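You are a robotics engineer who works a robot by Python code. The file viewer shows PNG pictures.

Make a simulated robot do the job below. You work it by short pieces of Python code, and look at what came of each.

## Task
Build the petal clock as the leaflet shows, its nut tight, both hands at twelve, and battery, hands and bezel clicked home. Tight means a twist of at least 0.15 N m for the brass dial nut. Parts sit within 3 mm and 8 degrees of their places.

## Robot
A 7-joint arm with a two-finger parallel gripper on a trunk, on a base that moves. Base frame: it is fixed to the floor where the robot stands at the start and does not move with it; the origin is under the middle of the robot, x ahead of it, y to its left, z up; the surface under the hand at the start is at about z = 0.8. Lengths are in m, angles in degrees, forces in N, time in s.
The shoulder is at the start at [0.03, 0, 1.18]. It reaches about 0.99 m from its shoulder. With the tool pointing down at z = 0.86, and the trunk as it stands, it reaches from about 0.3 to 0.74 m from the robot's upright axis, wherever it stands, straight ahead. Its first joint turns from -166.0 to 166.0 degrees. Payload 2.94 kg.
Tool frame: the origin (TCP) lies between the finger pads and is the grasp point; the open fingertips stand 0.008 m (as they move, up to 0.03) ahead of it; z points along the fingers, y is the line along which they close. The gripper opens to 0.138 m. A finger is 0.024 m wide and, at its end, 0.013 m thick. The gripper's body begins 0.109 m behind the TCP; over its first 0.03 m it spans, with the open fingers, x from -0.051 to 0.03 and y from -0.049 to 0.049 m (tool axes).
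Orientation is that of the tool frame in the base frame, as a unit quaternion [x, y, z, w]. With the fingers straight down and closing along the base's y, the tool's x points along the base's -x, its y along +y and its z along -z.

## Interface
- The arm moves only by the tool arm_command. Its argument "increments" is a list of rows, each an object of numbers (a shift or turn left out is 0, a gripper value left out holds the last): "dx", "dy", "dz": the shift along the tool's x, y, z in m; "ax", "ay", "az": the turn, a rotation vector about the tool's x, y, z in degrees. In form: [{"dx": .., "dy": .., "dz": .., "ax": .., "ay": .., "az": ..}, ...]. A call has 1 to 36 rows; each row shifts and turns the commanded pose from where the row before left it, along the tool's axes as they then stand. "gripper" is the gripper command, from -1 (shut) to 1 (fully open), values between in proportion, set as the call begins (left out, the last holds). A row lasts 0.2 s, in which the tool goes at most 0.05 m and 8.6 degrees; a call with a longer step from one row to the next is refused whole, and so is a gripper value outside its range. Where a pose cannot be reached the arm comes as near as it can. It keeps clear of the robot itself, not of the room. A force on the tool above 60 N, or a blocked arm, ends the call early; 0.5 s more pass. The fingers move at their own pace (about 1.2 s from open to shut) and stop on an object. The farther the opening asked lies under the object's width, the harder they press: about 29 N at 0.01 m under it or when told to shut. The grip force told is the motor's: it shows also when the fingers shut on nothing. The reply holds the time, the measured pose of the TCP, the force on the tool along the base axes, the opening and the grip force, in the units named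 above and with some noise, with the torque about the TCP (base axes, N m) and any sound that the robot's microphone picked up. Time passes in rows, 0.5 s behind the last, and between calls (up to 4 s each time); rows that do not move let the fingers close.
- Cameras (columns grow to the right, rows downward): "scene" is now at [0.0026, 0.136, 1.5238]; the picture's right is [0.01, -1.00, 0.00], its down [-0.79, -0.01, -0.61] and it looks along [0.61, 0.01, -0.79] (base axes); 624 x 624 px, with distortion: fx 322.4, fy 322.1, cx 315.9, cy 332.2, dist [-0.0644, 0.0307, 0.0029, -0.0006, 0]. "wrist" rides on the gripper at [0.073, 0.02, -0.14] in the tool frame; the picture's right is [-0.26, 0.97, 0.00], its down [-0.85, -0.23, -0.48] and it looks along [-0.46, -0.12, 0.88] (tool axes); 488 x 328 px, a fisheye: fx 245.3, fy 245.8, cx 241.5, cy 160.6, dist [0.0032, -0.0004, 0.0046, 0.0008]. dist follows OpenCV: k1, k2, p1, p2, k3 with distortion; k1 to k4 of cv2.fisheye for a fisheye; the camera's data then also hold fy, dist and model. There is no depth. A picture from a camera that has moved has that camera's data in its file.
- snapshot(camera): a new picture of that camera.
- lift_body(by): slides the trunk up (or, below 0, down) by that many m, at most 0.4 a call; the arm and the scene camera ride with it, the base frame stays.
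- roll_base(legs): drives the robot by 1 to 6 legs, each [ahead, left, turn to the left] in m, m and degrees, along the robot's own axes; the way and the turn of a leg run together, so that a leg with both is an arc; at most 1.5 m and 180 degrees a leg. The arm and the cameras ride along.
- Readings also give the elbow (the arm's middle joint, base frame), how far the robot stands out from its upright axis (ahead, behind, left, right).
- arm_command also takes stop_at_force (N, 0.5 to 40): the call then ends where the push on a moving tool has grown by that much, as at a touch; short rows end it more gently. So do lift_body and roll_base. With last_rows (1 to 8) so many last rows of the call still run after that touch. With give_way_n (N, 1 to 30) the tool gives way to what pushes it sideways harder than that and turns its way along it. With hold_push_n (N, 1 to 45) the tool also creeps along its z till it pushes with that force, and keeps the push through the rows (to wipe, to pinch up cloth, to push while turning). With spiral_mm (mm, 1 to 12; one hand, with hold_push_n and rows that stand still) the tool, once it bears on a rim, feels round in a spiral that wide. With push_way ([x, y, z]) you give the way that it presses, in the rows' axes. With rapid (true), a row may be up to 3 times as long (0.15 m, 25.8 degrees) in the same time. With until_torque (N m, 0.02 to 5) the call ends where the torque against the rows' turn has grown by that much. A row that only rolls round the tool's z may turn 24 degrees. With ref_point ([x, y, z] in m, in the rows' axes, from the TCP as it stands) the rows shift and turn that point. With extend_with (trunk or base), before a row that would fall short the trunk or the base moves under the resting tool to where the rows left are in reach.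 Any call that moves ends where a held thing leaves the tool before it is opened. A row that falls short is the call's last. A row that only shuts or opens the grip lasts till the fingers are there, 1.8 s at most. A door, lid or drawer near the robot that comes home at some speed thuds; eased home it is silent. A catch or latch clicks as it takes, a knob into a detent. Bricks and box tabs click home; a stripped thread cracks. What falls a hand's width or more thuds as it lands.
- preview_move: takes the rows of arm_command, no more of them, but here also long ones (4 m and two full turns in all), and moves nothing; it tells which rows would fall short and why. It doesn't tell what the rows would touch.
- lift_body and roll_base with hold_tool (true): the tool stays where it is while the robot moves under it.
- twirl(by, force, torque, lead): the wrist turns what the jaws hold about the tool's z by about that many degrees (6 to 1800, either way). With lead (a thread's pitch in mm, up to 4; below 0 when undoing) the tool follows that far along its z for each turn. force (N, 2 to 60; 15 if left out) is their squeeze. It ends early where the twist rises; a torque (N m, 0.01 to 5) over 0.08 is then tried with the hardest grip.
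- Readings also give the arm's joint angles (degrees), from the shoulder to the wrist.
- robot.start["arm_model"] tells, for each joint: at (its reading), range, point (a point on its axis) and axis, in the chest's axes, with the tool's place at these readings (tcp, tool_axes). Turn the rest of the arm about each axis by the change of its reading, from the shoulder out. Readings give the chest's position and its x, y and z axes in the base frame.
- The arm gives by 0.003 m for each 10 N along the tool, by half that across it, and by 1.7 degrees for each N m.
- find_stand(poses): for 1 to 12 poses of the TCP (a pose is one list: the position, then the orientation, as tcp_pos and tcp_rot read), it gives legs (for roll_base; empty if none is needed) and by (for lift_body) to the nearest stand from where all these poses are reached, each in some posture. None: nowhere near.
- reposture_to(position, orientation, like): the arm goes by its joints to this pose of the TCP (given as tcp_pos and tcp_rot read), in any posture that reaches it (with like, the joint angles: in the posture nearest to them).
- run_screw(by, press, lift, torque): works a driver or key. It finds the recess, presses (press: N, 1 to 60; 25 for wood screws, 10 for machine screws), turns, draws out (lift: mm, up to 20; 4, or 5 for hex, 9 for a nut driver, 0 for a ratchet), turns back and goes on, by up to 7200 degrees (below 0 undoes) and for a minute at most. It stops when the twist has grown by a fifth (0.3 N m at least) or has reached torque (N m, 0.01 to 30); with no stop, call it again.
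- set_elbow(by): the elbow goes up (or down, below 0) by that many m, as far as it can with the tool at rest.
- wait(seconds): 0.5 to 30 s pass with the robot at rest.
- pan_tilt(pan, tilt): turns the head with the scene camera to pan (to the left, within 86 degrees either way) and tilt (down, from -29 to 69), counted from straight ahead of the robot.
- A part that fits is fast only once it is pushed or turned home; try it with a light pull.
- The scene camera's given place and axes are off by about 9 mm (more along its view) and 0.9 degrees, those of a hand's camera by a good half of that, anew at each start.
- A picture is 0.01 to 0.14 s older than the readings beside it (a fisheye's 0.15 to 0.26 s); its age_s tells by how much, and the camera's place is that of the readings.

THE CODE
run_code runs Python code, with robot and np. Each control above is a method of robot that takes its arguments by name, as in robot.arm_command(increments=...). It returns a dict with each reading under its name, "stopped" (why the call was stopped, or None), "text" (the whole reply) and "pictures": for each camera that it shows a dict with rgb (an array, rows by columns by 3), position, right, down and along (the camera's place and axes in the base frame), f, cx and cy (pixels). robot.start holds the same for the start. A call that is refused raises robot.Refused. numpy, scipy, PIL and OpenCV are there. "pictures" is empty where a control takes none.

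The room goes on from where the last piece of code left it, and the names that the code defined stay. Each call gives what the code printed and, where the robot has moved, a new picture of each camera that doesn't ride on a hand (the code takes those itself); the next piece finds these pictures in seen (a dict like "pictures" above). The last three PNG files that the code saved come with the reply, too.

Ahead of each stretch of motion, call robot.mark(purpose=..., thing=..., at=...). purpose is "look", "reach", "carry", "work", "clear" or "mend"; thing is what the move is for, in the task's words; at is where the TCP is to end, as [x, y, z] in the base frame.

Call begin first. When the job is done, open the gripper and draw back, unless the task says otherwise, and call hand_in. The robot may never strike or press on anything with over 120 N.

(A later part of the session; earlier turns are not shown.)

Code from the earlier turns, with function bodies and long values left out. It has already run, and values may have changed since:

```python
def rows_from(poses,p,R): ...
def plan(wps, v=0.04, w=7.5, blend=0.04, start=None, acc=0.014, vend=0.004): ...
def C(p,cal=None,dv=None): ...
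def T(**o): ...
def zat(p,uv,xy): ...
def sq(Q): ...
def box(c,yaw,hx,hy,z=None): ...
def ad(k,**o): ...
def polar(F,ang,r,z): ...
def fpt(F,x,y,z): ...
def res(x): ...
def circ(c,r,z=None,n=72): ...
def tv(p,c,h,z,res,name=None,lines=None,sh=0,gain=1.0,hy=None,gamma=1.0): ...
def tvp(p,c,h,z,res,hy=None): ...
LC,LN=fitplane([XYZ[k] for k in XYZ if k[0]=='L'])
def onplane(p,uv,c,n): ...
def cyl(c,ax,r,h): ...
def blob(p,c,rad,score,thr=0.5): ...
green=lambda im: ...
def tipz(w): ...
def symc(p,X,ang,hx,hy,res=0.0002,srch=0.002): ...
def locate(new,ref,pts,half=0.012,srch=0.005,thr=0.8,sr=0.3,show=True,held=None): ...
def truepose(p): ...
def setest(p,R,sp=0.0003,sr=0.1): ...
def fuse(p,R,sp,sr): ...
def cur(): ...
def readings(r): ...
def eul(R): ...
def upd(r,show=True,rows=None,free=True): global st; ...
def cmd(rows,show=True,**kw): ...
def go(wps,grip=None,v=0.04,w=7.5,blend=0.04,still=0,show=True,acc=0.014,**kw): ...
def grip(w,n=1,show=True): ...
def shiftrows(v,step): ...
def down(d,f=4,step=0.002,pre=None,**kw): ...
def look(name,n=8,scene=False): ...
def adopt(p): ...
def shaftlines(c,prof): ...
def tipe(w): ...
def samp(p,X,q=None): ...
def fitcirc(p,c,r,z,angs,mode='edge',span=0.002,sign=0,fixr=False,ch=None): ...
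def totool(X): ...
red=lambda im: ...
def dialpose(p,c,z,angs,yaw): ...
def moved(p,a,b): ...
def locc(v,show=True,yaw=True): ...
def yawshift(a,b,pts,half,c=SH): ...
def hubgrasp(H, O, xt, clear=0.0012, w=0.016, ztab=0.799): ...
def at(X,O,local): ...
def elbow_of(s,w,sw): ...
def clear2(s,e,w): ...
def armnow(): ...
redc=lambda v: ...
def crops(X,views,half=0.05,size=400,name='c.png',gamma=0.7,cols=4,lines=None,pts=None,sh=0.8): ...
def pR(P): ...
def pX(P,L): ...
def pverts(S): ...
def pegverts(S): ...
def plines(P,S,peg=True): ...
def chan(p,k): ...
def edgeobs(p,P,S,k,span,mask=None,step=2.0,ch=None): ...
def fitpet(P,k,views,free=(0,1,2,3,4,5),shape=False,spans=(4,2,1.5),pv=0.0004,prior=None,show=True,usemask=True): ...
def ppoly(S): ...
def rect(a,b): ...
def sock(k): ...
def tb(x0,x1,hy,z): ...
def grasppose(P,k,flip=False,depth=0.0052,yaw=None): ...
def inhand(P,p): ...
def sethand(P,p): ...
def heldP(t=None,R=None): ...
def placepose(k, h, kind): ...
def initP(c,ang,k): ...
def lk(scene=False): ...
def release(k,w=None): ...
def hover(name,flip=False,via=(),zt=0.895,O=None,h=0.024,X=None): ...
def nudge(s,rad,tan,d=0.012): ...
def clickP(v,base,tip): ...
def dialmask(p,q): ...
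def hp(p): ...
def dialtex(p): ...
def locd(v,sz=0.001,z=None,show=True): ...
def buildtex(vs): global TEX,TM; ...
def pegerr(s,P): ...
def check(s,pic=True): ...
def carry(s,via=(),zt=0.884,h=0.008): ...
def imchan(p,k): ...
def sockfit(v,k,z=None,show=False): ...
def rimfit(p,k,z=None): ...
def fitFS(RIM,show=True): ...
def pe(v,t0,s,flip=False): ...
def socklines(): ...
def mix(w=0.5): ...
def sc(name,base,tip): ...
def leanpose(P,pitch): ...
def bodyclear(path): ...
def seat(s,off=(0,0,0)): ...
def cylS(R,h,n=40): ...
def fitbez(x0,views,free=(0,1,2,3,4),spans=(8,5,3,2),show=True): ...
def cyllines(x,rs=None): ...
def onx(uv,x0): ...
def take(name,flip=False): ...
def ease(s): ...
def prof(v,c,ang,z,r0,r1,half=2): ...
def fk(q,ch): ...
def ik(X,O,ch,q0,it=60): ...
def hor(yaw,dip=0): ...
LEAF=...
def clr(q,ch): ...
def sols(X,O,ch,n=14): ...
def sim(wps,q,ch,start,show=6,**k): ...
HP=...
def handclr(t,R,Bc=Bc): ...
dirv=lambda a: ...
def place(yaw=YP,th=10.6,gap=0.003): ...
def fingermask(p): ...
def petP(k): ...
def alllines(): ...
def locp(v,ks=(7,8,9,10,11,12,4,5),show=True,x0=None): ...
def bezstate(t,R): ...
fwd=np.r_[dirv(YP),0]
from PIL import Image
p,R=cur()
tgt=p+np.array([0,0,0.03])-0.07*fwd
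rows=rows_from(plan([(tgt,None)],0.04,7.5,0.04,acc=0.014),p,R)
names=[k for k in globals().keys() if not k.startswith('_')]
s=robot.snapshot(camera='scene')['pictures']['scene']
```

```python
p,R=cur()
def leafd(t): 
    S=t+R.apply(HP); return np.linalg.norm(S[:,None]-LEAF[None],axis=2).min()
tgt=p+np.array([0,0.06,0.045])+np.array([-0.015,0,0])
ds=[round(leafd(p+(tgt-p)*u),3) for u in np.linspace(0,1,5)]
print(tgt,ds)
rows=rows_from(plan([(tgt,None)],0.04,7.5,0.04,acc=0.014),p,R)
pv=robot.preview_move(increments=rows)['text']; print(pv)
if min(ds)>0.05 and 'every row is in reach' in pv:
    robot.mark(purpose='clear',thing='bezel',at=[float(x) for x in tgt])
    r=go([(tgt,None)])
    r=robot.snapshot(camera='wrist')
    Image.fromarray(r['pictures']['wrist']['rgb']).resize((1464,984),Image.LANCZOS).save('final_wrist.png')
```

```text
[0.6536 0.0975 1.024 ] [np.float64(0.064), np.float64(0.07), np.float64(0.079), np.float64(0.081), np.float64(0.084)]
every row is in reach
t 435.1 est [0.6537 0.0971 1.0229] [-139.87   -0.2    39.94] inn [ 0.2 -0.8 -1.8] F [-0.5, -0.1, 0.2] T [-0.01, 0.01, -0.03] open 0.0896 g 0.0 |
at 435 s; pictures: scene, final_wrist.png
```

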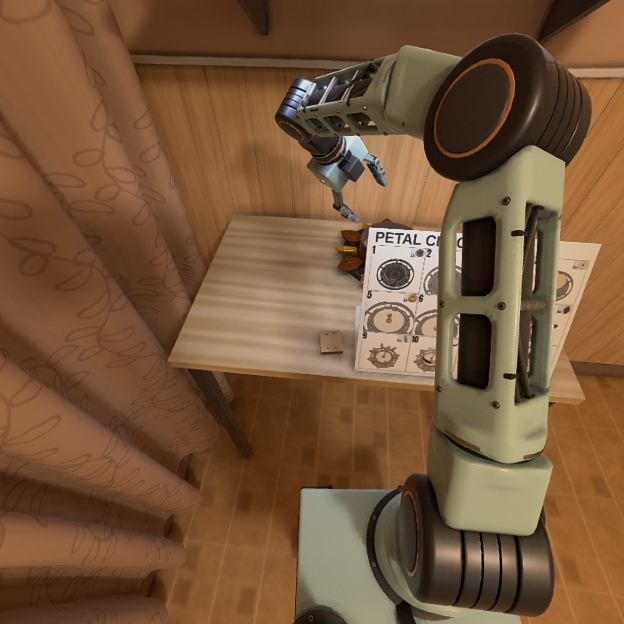

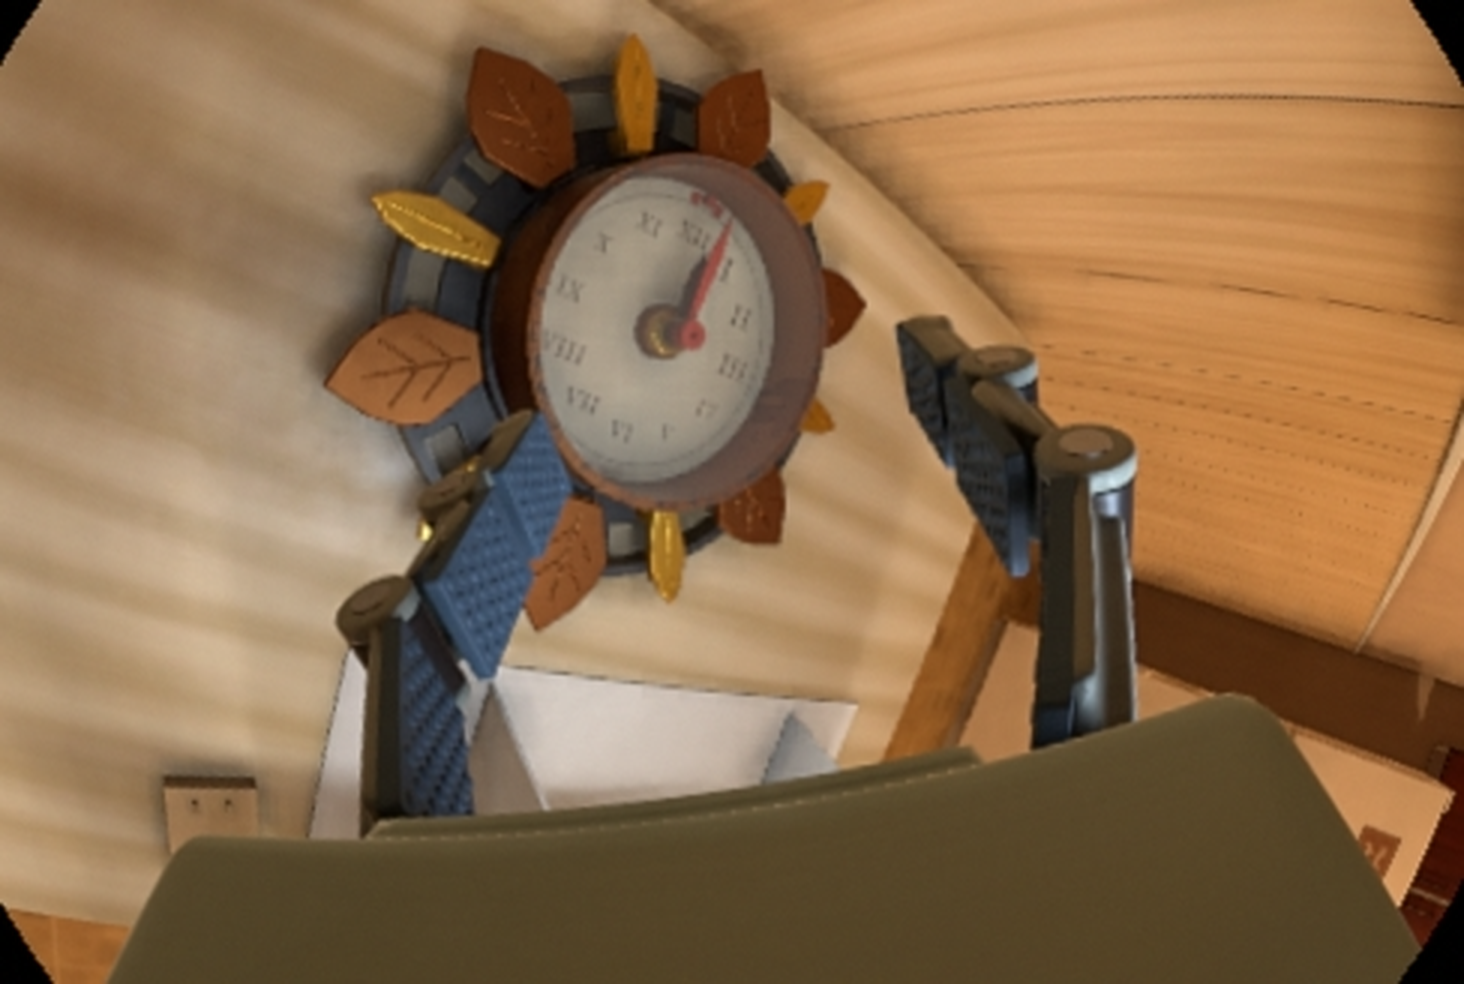

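Request:
hand_in()

```text
Handed in.
```

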